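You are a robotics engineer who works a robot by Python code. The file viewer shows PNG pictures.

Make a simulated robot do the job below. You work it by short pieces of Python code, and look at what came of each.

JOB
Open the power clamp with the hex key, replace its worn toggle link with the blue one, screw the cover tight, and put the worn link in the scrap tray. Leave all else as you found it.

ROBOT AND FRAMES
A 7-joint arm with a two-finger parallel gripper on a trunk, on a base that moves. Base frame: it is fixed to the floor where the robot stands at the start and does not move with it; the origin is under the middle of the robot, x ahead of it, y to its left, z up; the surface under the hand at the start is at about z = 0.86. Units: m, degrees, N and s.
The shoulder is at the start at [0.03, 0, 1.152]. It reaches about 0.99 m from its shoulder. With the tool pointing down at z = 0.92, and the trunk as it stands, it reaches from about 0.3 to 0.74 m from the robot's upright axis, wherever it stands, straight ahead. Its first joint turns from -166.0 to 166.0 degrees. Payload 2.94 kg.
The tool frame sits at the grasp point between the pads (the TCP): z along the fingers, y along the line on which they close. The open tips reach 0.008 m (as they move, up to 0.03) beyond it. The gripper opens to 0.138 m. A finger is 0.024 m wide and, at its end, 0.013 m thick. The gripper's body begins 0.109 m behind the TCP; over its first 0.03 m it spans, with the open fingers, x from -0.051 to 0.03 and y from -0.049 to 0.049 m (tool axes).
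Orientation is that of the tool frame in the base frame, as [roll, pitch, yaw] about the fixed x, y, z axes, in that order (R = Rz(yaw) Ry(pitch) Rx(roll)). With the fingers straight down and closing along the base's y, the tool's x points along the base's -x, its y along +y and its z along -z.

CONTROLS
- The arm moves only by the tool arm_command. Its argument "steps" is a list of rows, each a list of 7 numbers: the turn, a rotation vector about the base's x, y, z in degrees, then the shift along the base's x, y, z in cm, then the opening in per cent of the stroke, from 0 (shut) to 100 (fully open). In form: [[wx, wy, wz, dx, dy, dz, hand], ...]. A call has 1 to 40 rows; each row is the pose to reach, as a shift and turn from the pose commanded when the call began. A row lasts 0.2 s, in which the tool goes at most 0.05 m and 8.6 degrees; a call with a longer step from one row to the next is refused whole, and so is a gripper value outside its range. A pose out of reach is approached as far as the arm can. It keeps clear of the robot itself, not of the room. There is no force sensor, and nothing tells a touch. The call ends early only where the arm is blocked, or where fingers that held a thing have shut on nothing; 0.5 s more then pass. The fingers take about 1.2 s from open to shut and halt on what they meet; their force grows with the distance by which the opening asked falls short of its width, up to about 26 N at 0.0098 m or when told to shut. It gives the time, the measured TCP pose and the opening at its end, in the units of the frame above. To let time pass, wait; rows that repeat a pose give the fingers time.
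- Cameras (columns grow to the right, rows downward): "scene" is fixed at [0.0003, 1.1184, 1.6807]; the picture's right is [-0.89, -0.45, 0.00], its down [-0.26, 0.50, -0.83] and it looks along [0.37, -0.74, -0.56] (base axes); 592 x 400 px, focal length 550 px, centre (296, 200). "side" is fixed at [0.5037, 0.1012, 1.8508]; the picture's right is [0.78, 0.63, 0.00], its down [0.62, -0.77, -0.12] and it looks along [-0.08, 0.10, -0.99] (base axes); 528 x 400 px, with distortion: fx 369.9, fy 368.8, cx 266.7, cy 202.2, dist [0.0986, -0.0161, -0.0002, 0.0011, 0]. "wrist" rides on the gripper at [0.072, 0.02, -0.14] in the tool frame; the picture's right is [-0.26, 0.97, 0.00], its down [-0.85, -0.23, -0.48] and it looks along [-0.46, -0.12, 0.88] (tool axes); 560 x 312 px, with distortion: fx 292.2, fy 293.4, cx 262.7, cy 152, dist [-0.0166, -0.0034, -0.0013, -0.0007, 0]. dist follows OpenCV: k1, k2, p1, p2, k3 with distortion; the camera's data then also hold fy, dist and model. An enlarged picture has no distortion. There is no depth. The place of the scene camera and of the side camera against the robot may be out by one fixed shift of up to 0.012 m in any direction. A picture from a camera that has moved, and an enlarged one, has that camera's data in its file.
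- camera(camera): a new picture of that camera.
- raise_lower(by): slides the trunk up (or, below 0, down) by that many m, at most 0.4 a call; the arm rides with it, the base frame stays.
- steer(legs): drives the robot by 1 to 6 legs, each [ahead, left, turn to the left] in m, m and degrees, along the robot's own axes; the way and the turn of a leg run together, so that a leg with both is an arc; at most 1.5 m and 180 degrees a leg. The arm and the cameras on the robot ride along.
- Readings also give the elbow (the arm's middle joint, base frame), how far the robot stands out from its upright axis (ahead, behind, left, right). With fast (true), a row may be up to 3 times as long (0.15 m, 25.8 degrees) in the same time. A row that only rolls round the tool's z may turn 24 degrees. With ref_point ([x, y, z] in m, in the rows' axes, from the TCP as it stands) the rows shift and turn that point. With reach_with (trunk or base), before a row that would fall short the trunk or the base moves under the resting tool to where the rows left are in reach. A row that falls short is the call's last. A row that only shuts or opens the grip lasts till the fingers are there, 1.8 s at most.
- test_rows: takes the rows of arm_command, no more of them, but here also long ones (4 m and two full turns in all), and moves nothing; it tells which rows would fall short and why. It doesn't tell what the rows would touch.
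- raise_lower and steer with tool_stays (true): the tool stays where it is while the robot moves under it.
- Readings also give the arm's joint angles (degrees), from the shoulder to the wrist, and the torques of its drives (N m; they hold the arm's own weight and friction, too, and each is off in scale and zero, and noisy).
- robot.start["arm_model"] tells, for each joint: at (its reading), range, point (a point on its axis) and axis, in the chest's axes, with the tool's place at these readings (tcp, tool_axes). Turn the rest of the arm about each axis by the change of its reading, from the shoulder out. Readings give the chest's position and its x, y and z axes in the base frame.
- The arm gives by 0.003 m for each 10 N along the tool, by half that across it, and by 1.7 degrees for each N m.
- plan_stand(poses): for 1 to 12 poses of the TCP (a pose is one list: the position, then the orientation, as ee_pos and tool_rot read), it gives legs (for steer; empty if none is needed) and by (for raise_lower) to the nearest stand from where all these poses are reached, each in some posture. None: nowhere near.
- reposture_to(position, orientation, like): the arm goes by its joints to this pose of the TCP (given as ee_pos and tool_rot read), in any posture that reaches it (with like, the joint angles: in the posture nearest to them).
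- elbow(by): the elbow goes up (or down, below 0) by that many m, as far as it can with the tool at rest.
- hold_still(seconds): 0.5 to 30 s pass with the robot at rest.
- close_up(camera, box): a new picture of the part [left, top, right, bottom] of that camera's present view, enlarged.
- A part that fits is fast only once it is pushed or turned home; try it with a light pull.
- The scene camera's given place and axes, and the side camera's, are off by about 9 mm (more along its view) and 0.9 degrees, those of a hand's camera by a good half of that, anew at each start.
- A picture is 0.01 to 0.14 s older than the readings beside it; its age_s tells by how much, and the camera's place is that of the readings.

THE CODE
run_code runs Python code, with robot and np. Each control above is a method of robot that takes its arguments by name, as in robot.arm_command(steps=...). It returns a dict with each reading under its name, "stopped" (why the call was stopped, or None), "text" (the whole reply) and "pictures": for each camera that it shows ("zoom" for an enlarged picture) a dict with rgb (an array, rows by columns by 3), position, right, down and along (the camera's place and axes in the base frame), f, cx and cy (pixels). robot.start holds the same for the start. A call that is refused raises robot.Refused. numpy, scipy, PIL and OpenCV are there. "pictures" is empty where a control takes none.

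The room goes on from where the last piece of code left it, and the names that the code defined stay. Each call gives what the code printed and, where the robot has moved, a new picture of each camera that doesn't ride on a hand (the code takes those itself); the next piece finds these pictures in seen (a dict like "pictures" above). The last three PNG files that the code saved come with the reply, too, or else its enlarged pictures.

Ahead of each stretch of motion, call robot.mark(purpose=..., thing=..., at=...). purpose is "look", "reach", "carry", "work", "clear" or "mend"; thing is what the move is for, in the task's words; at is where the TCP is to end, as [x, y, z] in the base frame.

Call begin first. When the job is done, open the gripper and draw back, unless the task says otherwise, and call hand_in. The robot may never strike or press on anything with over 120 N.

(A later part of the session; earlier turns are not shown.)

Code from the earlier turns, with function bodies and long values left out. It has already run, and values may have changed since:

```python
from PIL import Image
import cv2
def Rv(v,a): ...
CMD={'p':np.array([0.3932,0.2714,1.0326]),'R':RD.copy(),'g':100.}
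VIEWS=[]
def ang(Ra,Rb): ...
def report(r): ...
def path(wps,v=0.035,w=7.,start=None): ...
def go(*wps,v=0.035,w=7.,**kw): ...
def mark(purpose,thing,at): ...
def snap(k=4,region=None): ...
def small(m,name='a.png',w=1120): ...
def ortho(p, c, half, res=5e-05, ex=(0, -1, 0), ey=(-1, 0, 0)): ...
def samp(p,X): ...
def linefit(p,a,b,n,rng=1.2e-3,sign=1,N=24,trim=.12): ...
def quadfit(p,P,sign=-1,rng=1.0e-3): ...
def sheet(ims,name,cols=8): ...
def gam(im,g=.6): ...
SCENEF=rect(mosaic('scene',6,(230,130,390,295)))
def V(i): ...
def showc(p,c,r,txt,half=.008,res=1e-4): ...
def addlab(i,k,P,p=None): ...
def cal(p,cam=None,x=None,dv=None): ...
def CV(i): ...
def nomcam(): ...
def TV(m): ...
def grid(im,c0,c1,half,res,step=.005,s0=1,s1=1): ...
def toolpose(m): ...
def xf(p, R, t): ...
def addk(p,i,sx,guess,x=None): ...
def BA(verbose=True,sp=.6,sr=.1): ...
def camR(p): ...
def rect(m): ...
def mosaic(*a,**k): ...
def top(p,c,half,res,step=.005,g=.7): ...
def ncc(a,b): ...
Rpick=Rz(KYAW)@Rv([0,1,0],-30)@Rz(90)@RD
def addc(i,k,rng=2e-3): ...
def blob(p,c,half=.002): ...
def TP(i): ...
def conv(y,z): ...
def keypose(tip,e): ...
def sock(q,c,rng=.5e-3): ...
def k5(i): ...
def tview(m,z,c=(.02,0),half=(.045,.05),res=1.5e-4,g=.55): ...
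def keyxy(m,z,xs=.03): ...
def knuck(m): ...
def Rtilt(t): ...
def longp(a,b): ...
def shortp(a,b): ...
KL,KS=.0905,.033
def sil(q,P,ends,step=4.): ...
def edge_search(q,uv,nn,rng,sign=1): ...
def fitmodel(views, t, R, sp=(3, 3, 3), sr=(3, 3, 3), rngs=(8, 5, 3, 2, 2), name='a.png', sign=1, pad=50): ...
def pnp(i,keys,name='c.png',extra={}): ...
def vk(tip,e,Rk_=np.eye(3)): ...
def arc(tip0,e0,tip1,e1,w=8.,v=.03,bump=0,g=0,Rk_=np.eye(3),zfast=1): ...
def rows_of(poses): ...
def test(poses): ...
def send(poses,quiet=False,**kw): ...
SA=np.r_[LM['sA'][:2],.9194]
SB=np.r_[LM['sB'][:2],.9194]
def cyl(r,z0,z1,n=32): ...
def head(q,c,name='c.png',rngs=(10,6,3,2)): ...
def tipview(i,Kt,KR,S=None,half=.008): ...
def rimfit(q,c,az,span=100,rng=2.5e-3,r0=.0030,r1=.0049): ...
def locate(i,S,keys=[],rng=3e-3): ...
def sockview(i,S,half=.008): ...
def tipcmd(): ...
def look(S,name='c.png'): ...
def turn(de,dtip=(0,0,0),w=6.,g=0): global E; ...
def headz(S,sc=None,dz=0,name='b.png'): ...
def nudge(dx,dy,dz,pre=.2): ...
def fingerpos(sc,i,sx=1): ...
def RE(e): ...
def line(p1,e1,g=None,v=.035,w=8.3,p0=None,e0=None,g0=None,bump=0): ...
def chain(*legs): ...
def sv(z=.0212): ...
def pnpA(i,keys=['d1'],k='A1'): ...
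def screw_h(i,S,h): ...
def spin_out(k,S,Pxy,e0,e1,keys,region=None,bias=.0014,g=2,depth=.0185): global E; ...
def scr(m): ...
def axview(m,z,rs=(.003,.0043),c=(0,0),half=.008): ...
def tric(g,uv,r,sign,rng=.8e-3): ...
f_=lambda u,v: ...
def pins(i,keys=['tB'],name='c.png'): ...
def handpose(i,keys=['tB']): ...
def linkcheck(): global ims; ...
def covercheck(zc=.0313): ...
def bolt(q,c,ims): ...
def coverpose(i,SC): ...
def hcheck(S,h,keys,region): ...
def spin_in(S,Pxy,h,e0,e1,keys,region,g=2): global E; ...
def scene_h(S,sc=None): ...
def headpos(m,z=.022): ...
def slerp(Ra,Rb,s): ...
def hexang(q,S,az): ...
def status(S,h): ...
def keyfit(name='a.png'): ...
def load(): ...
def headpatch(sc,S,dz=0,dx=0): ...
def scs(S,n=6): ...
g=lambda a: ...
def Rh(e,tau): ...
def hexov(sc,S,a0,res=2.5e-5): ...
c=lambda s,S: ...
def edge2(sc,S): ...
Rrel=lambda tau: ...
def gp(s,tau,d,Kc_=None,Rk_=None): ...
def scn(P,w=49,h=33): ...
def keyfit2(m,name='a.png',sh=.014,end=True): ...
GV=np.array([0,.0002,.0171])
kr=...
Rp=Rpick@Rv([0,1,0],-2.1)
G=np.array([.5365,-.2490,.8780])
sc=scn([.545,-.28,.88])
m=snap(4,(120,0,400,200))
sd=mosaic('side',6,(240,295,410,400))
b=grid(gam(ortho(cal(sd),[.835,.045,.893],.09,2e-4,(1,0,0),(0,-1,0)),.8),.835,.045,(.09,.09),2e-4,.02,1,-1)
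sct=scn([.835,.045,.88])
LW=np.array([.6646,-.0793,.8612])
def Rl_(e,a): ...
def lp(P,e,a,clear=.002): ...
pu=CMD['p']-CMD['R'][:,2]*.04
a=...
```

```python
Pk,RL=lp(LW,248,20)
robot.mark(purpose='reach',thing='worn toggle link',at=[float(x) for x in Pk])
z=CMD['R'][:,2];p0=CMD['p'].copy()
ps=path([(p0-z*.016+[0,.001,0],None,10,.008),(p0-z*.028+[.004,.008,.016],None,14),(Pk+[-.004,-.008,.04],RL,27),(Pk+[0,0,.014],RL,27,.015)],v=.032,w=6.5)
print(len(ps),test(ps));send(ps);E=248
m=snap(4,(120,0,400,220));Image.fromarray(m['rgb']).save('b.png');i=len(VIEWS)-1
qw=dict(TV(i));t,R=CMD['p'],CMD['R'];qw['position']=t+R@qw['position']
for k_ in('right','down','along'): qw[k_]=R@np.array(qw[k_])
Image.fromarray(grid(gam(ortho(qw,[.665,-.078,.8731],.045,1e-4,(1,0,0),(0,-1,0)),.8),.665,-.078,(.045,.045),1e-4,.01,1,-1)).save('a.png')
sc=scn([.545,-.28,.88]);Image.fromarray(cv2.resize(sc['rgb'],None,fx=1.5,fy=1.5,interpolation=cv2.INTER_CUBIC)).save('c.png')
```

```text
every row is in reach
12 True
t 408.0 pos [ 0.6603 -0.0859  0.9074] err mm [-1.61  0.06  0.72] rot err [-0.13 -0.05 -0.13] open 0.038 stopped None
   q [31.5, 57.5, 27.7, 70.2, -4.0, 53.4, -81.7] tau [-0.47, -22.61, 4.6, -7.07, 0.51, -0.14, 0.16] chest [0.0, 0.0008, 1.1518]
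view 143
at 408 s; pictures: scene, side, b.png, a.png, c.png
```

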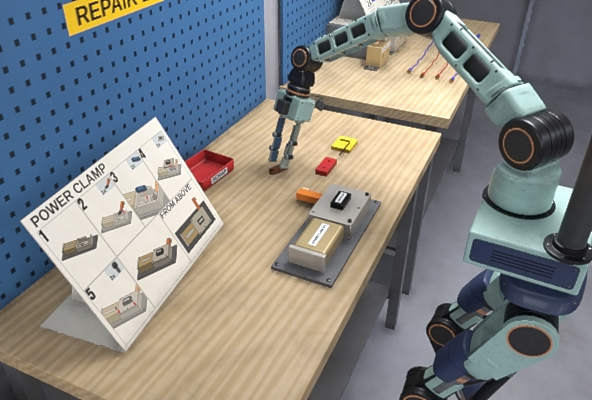

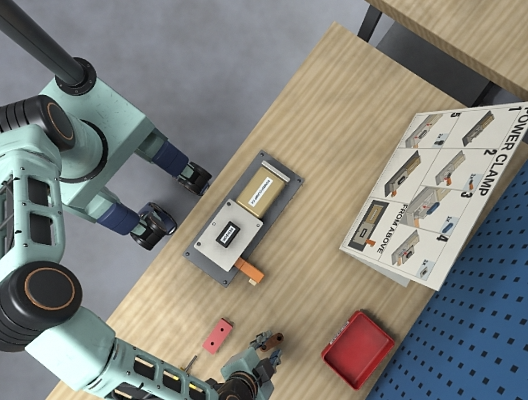

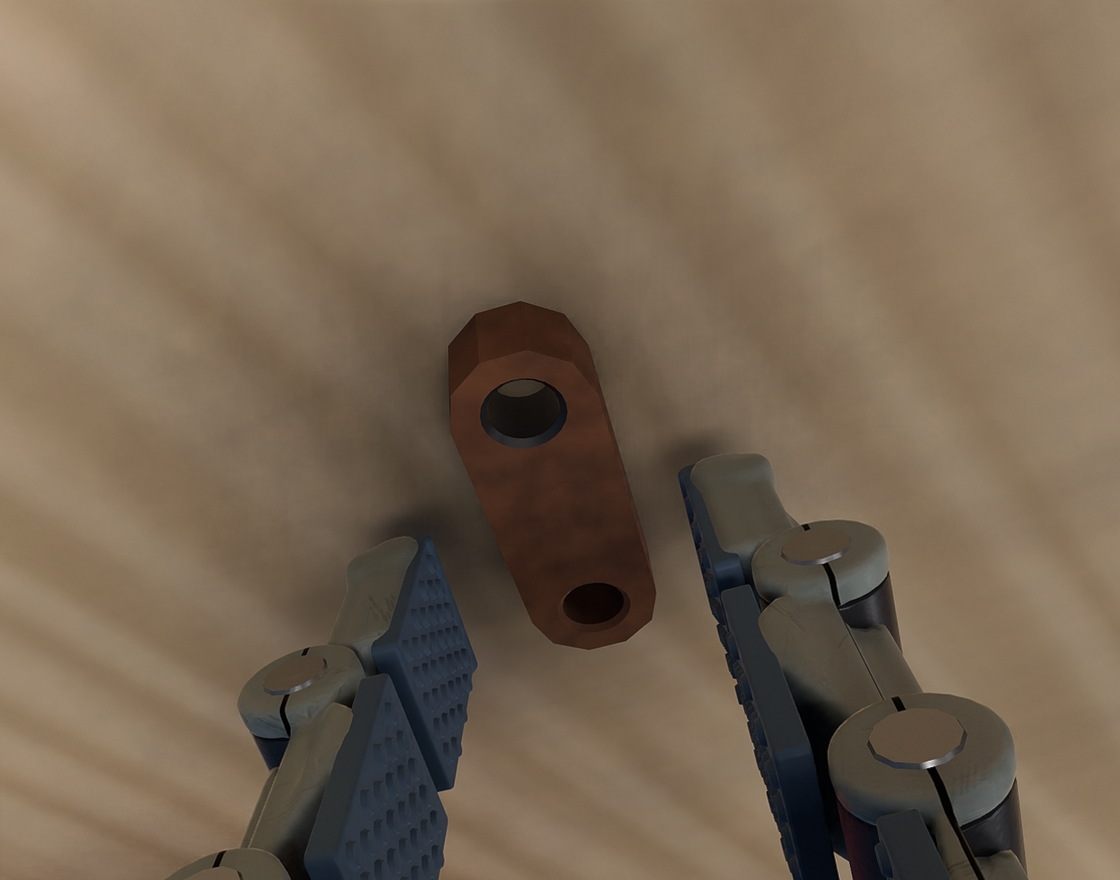

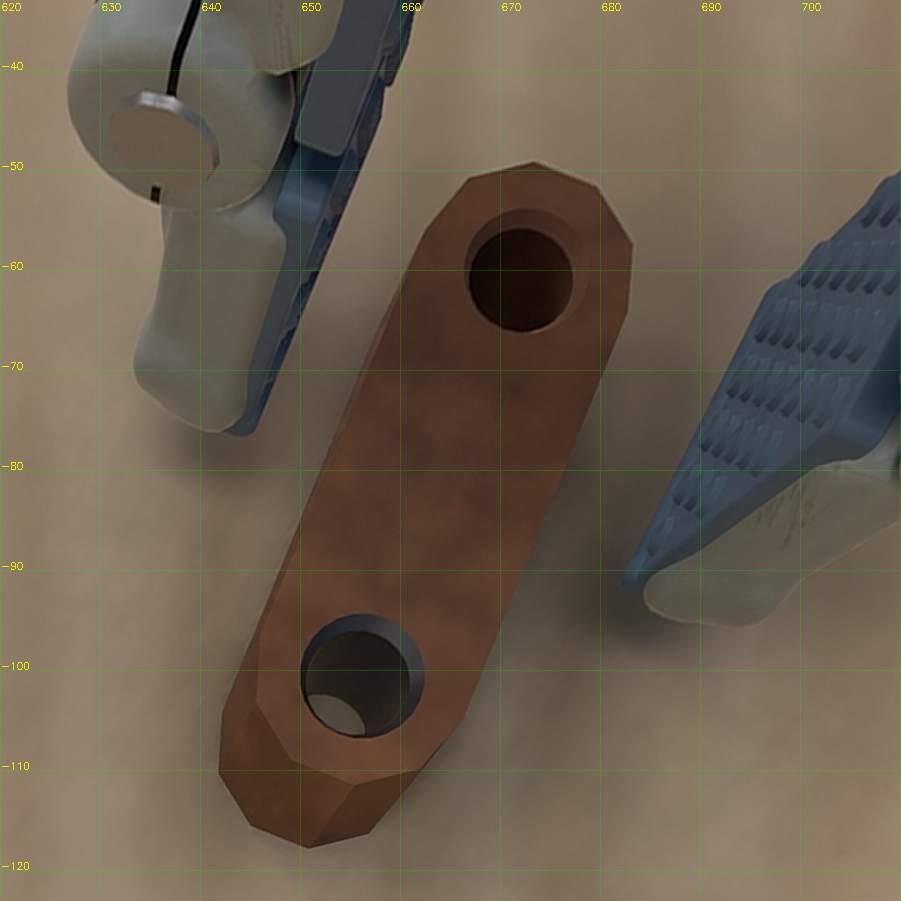

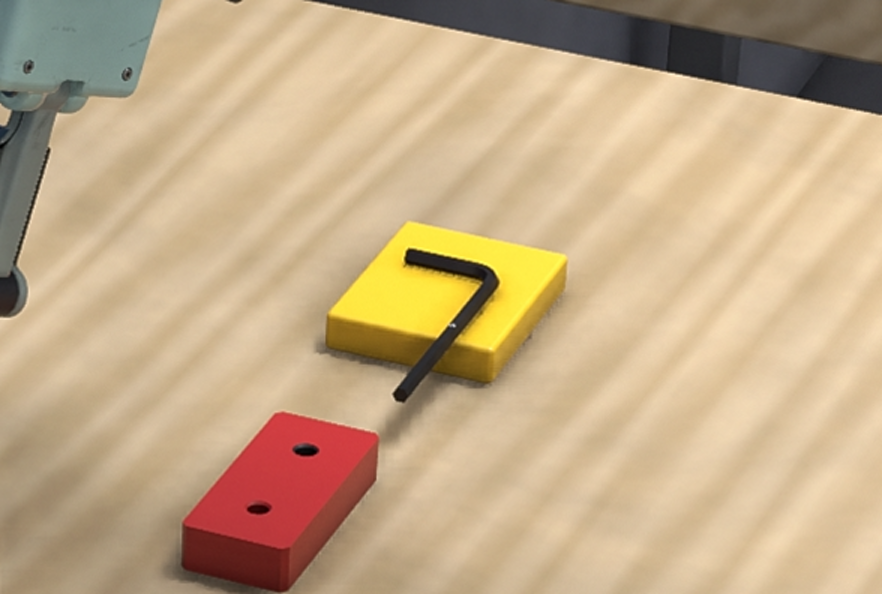

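```python
Pk2=Pk+[-.0008,-.0022,-.0008]
go((Pk2,None,23,.008),quiet=True)
r=go((None,None,11))
assert .018<r['opening']<.025
LV=RL.T@(np.array([.6643,-.0802,.8612])-Pk2)
RT=Rl_(195,20);T=np.array([.832,.035,.864]);PT=T-RT@LV
robot.mark(purpose='carry',thing='worn toggle link, to the scrap tray',at=[float(x) for x in PT])
m0=snap(3,(120,0,400,220))
go((Pk2+[0,0,.006],None,None,.006),(Pk2+[.003,.002,.022],None,None,.016))
m=snap(3,(120,0,400,220));Image.fromarray(np.hstack([m0['rgb'],m['rgb']])).save('b.png')
```

```text
t 410.2 pos [ 0.6596 -0.0906  0.8924] err mm [-1.51 -2.44  0.52] rot err [-0.16 -0.14 -0.17] open 0.0217 stopped None
   q [31.7, 58.8, 27.5, 70.7, -4.3, 51.8, -82.3] tau [-0.84, -22.1, 4.32, -7.31, 0.54, 0.02, 0.16] chest [0.0, 0.0007, 1.1518]
view 144
t 411.2 pos [ 0.6621 -0.0861  0.9149] err mm [-2.01  0.06  1.02] rot err [-0.16 -0.14 -0.17] open 0.0217 stopped None
   q [31.4, 57.0, 27.8, 69.9, -4.0, 54.1, -81.4] tau [-0.27, -22.58, 4.46, -8.06, 0.72, -0.02, 0.11] chest [0.0001, 0.0007, 1.1518]
view 145
at 411 s; pictures: scene, side, b.png
```

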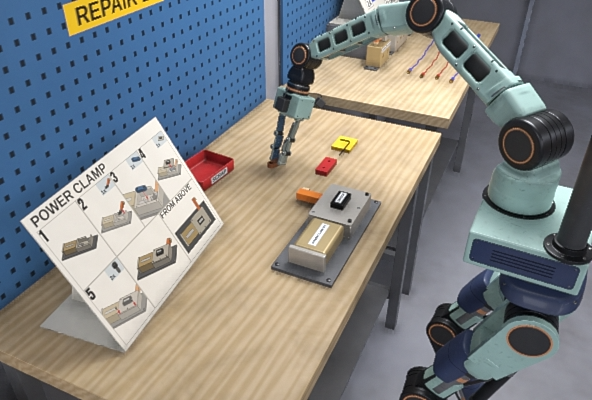

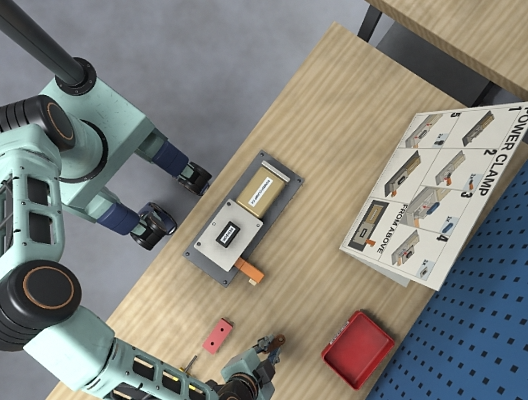

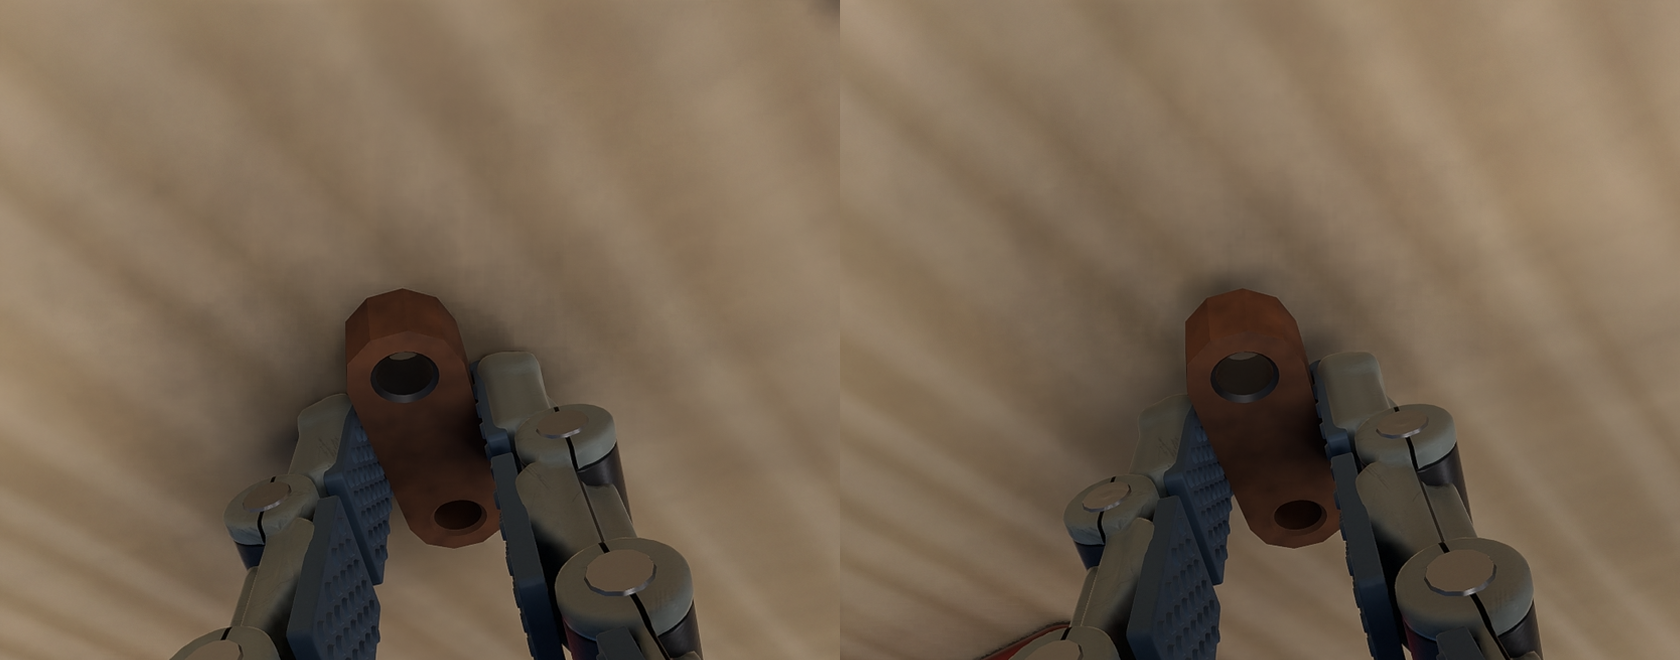

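```python
def lk(P,e): R=Rl_(e,20);return np.array(P)-R@LV,R,11
ps=path([lk([.69,-.06,.908],241),lk([.76,-.012,.916],218),lk([.822,.03,.911],197),(*lk([.832,.035,.901],195),.015),(*lk([.832,.035,.876],195),.013),(*lk([.832,.035,.8665],195),.005)],v=.03,w=7)
assert test(ps);send(ps);E=195
m=snap(3,(100,0,420,260));Image.fromarray(m['rgb']).save('b.png')
sct=scn([.835,.045,.88]);Image.fromarray(cv2.resize(sct['rgb'],None,fx=2,fy=2,interpolation=cv2.INTER_CUBIC)).save('c.png')
```

```text
every row is in reach
t 414.5 pos [0.8235 0.0309 0.8976] err mm [-0.22 -1.86  0.42] rot err [-0.  -0.   0.2] open 0.0217 stopped None
   q [1.1, 74.9, 7.0, 30.5, -1.7, 55.3, -14.8] tau [-0.47, -27.8, 0.72, -9.84, 0.18, -0.74, 0.11] chest [0.0001, 0.0007, 1.1518]
view 146
at 415 s; pictures: scene, side, b.png, c.png
```

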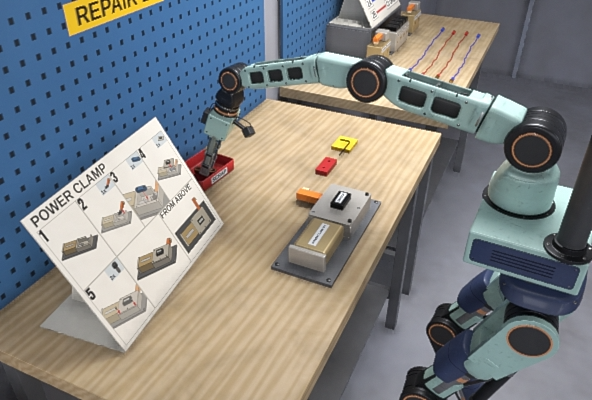

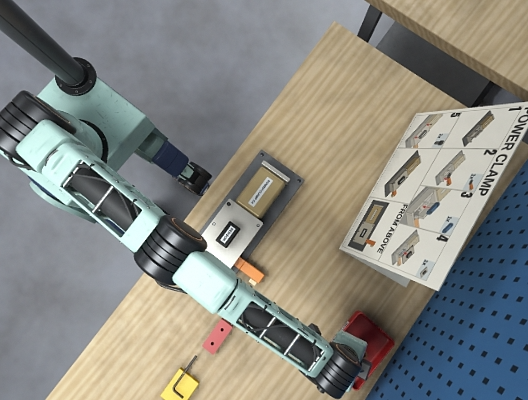

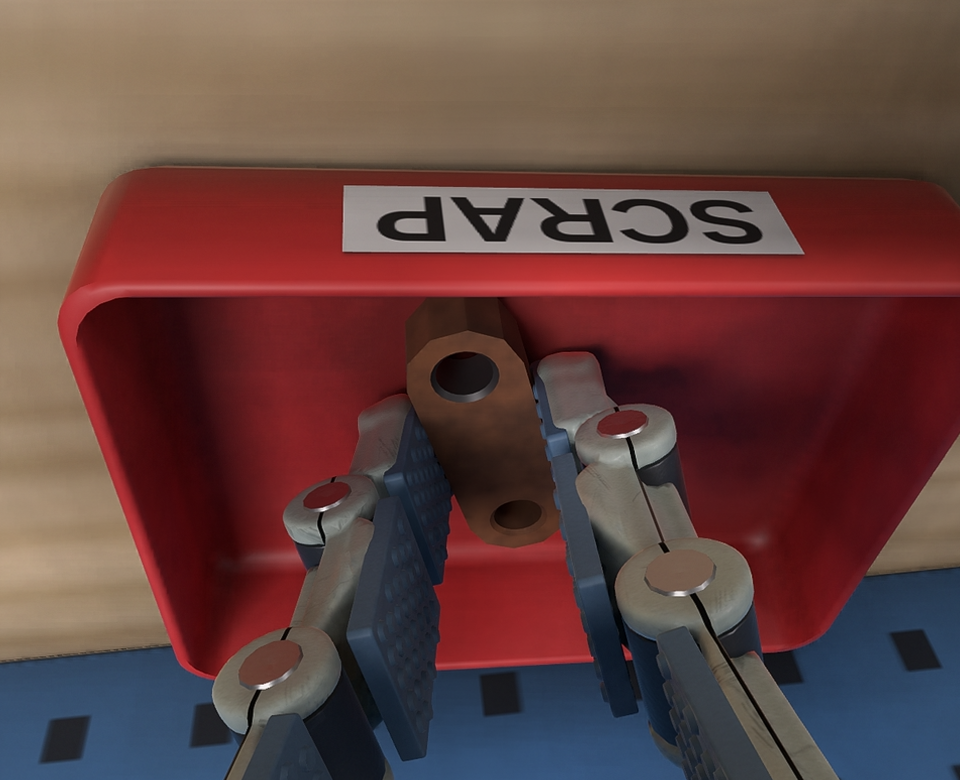

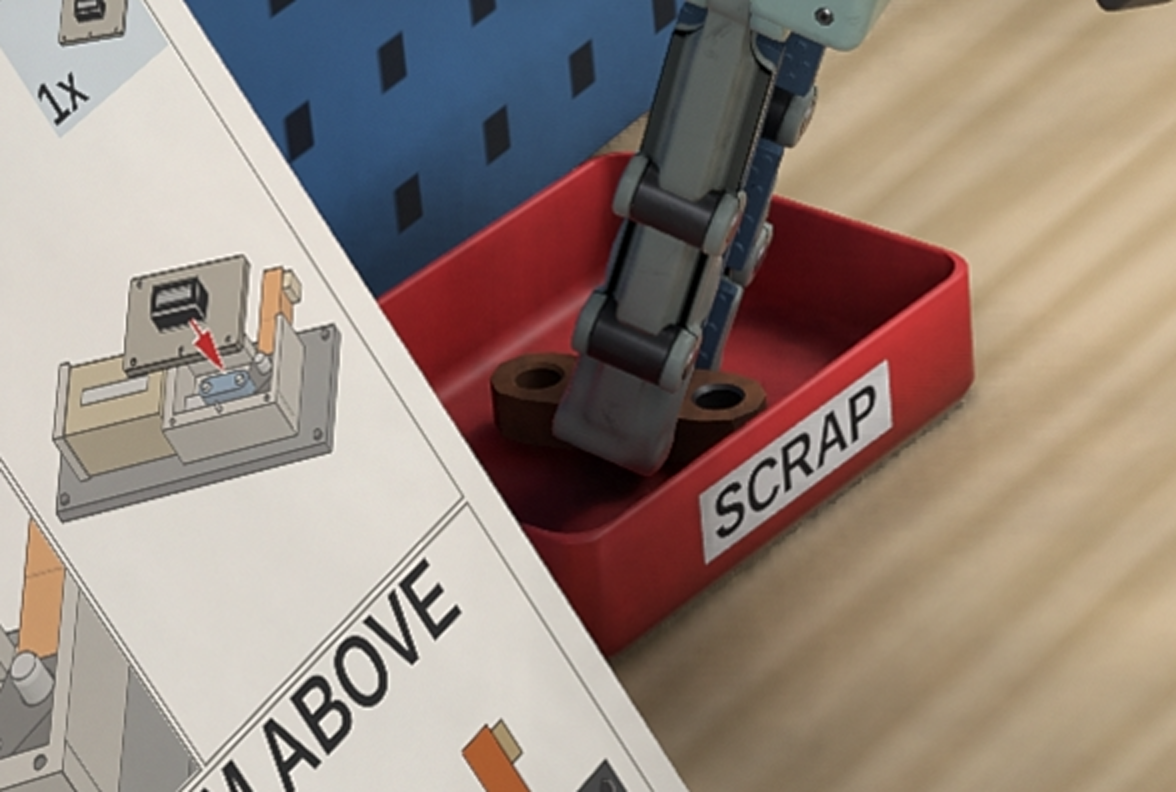

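```python
go((*lk([.832,.035,.8640],195),.002))
PE=np.array([.70,.0,1.03])
robot.mark(purpose='clear',thing='worn toggle link',at=[float(x) for x in PE])
go((None,None,27),quiet=True)
p0=CMD['p'].copy()
ps=path([(p0+[-.004,-.001,.016],None,28,.016),(p0+[-.02,-.005,.05],None,36),(PE+[.012,.003,-.008],Rl_(195,14),70),(PE,Rl_(195,13),75)],v=.038)
assert test(ps);send(ps)
SDE=mosaic('side',4,(140,90,528,400));SCE=mosaic('scene',4,(20,100,420,360))
Image.fromarray(SDE['rgb']).save('a.png');Image.fromarray(SCE['rgb']).save('b.png')
s0=robot.start['pictures']
n1=robot.camera(camera='side')['pictures']['side']['rgb'];n2=robot.camera(camera='scene')['pictures']['scene']['rgb']
Image.fromarray(np.vstack([np.hstack([s0['side']['rgb'],s0['scene']['rgb']]),np.hstack([n1,n2])])).resize((1792,1280),Image.BICUBIC).save('c.png')
```

```text
t 415.1 pos [0.823  0.0321 0.8966] err mm [-0.72 -0.66  1.92] rot err [-0.  -0.   0.2] open 0.0217 stopped None
   q [1.1, 75.1, 6.9, 30.5, -1.7, 55.2, -14.9] tau [-0.68, -26.02, 0.88, -9.28, 0.13, -0.71, 0.13] chest [0.0, 0.0007, 1.1518]
every row is in reach
t 418.0 pos [0.6998 0.     1.0309] err mm [-0.2  0.   0.9] rot err [ 0.03 -0.1   0.  ] open 0.1039 stopped None
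   q [5.4, 43.3, 6.8, 68.3, -1.4, 56.0, -15.3] tau [-1.13, -21.2, 0.86, -9.27, 0.04, -0.3, 0.15] chest [0.0, 0.0007, 1.1518]
at 418 s; pictures: scene, side, a.png, b.png, c.png
```

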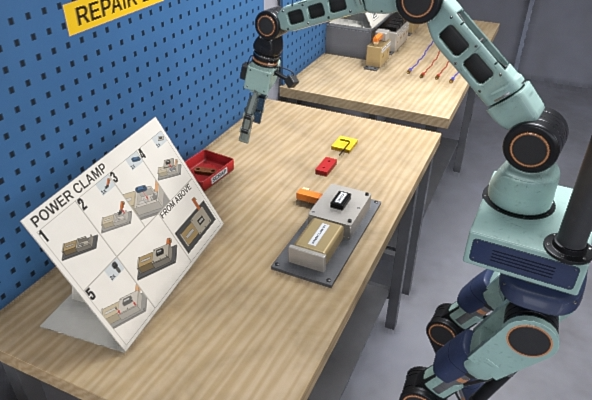

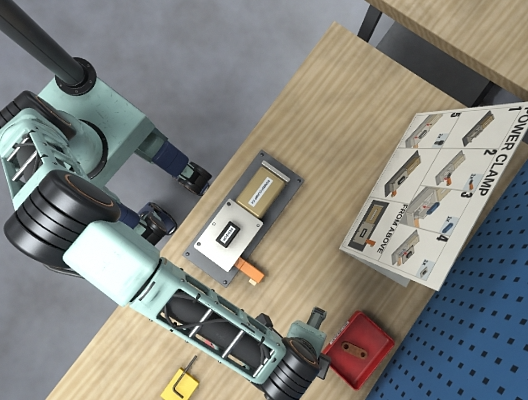

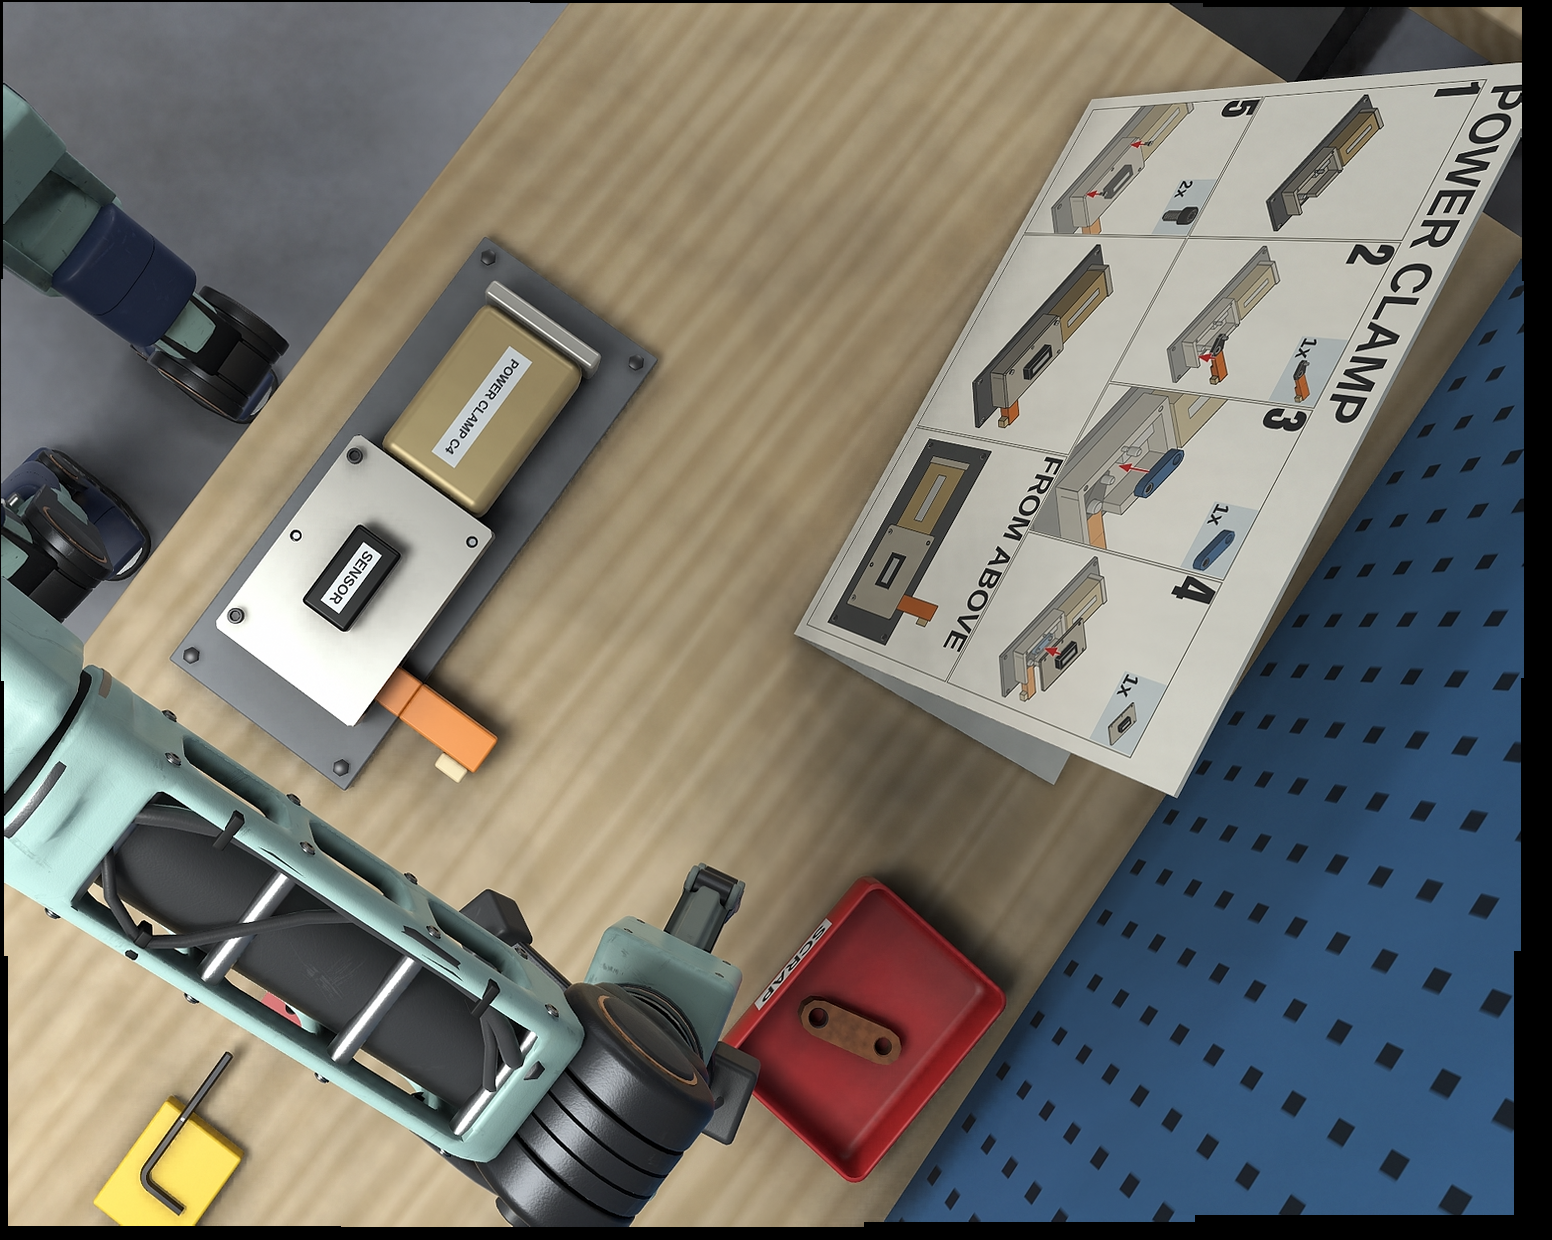

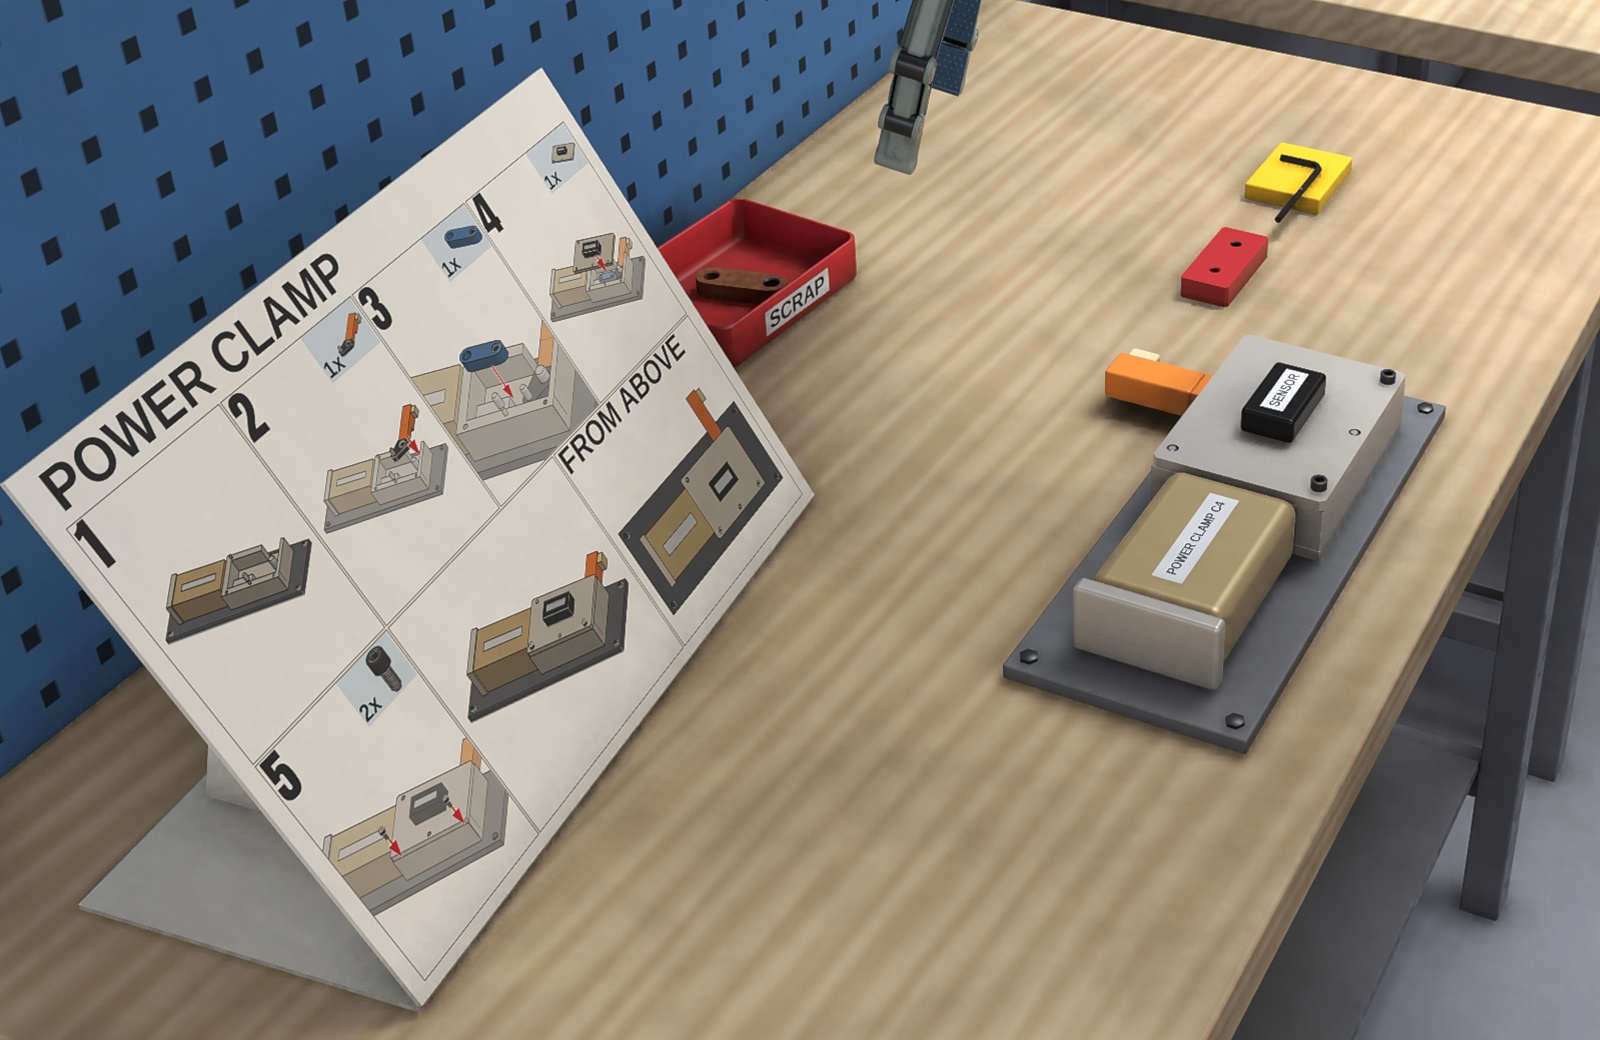

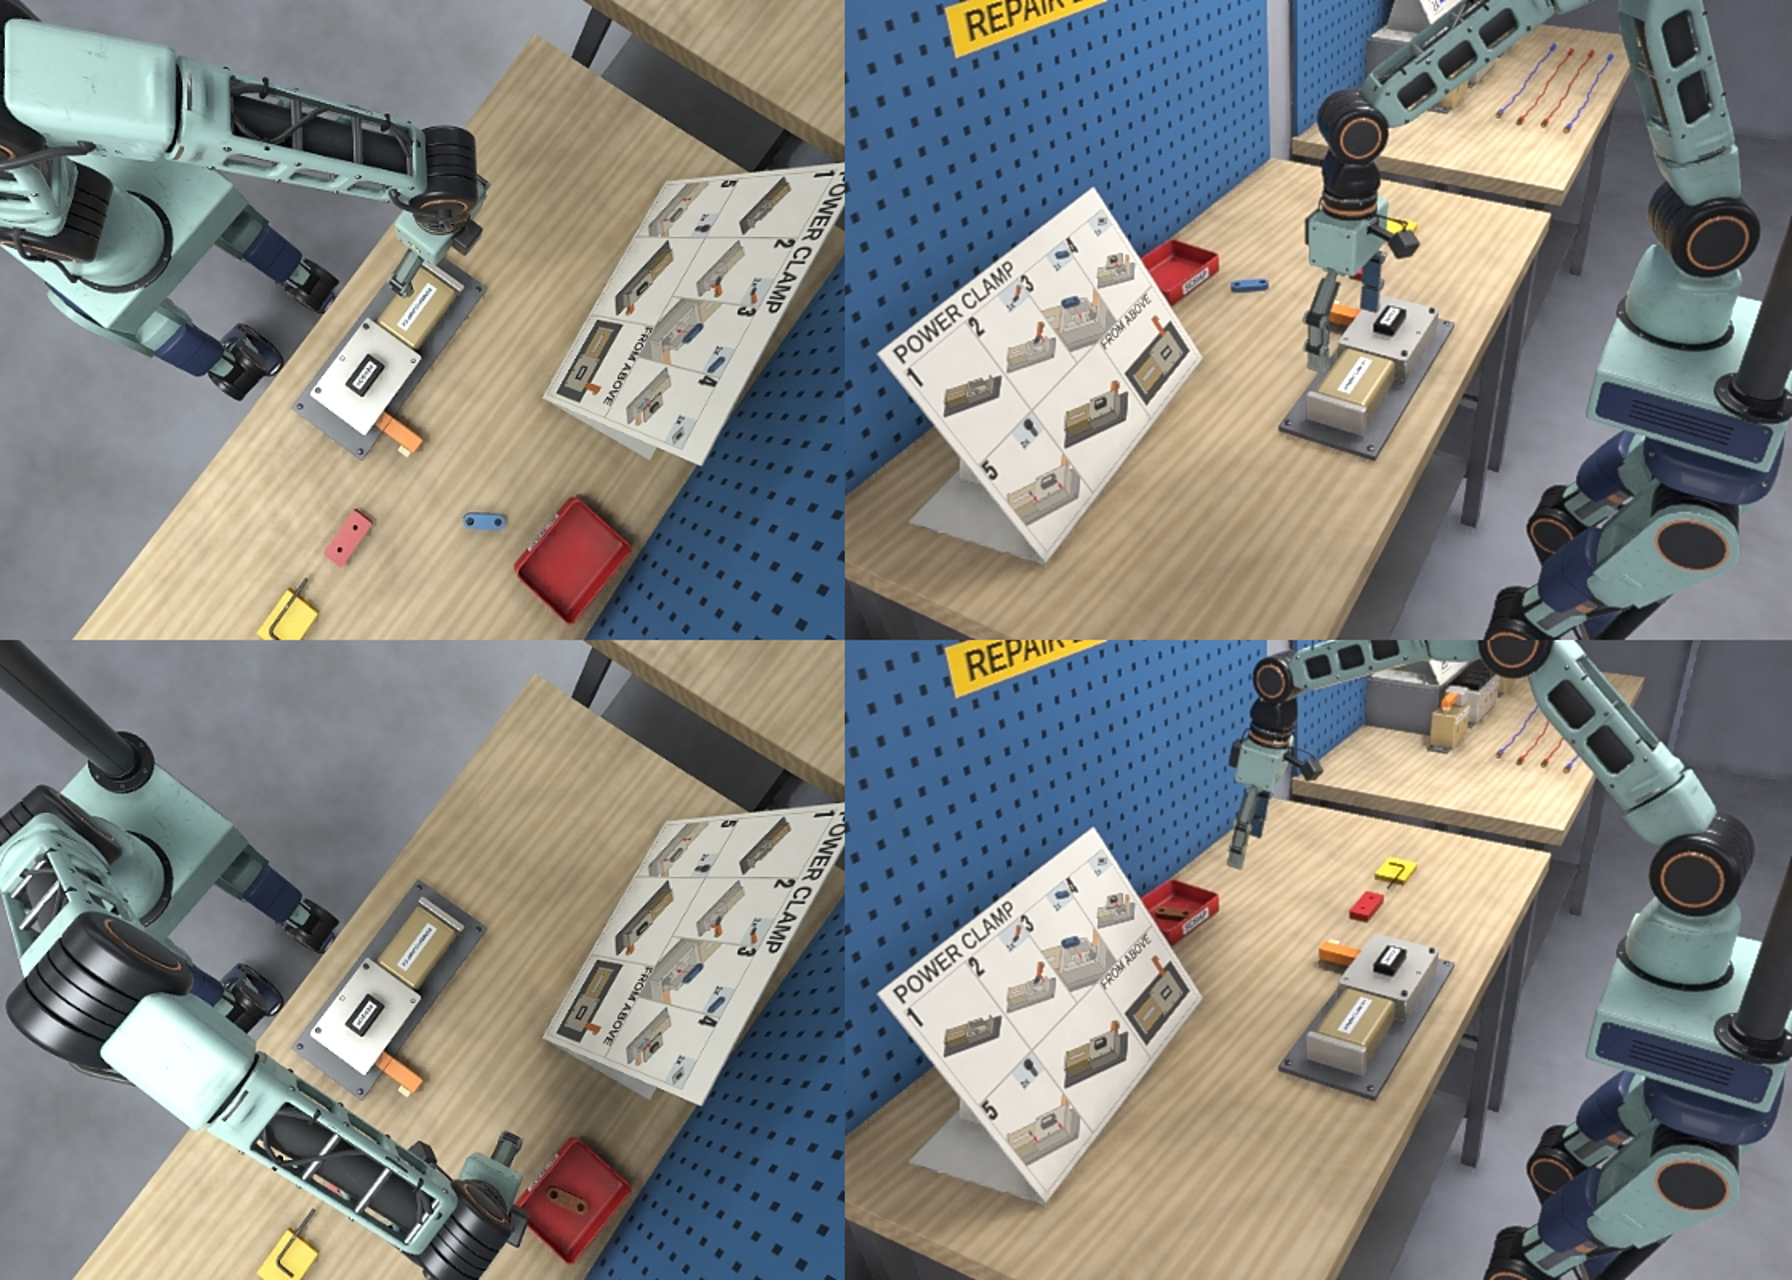

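```python
sa,sb=scs(SA,1)[0],scs(SB,1)[0]
print('A',np.round(edge2(sa,SA)-edge2(SCENEF,SA),2),'B',np.round(edge2(sb,SB)-edge2(SCENEF,SB),2))
Image.fromarray(np.hstack([hexov(sa,SA,11.6),hexov(sb,SB,32.5)])).save('a.png')
q1=cal(scn([.41,.06,.9],60,45));c_=np.array([.41,.06,.905]);ex=np.array(q1['right']);ey=np.array(q1['down'])
Image.fromarray(np.hstack([ortho(cal(SCENEF),c_,(.095,.07),2e-4,ex,ey),ortho(q1,c_,(.095,.07),2e-4,ex,ey)])).save('b.png')
```

```text
A [-0.03 -0.03] B [-0.06 -0.07]
at 418 s; pictures: a.png, b.png
```

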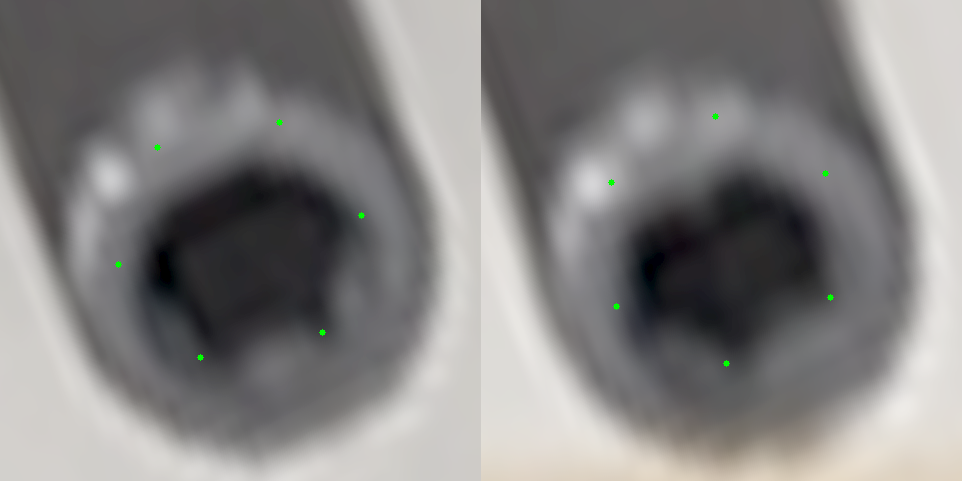

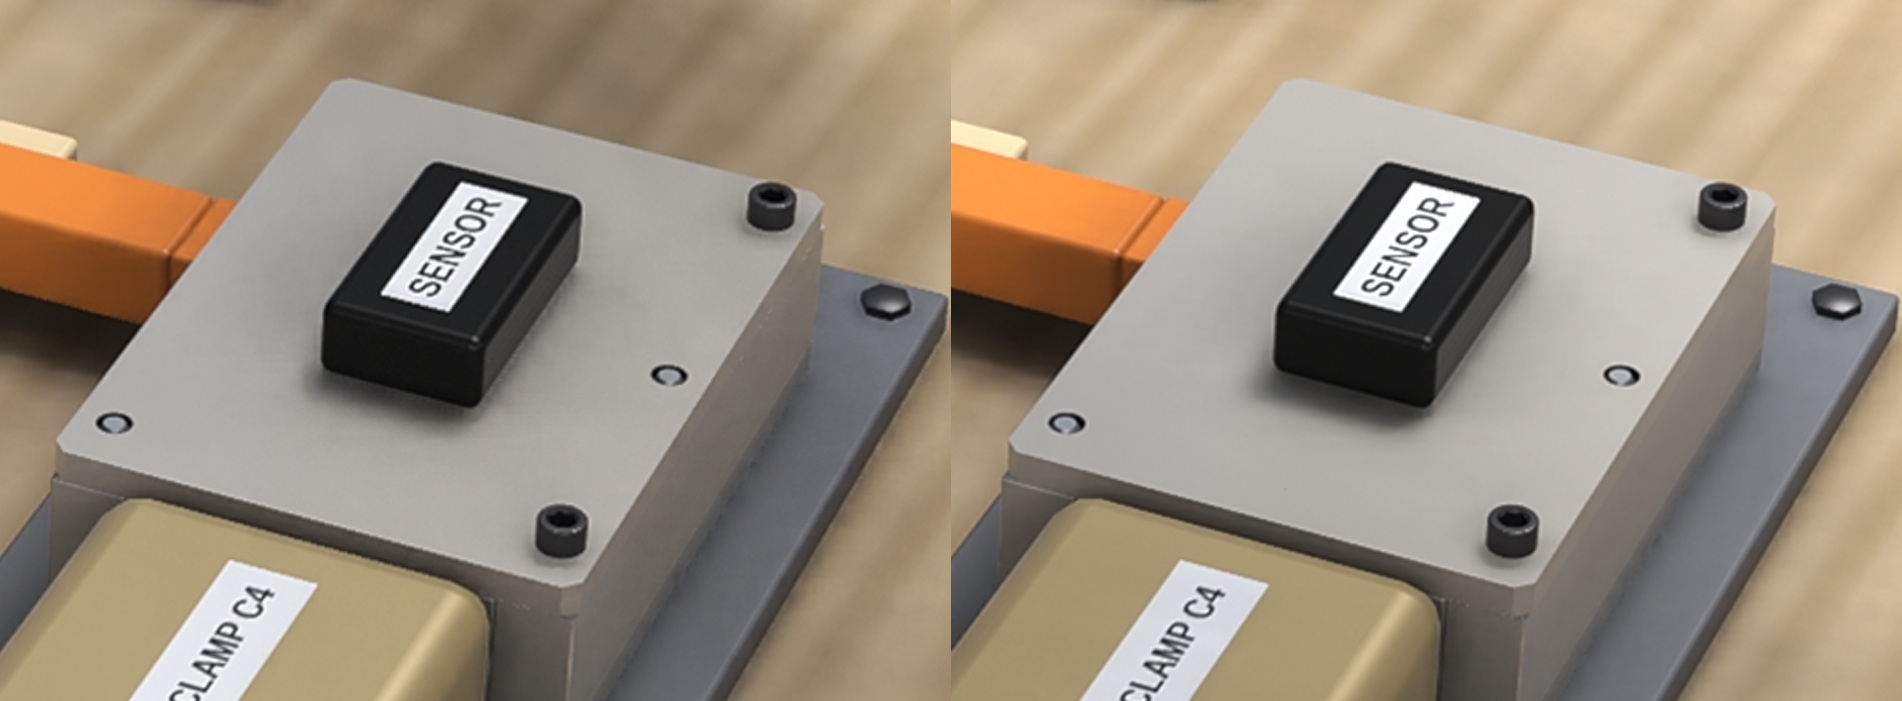

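Request:
hand_in()

```text
Handed in.
```

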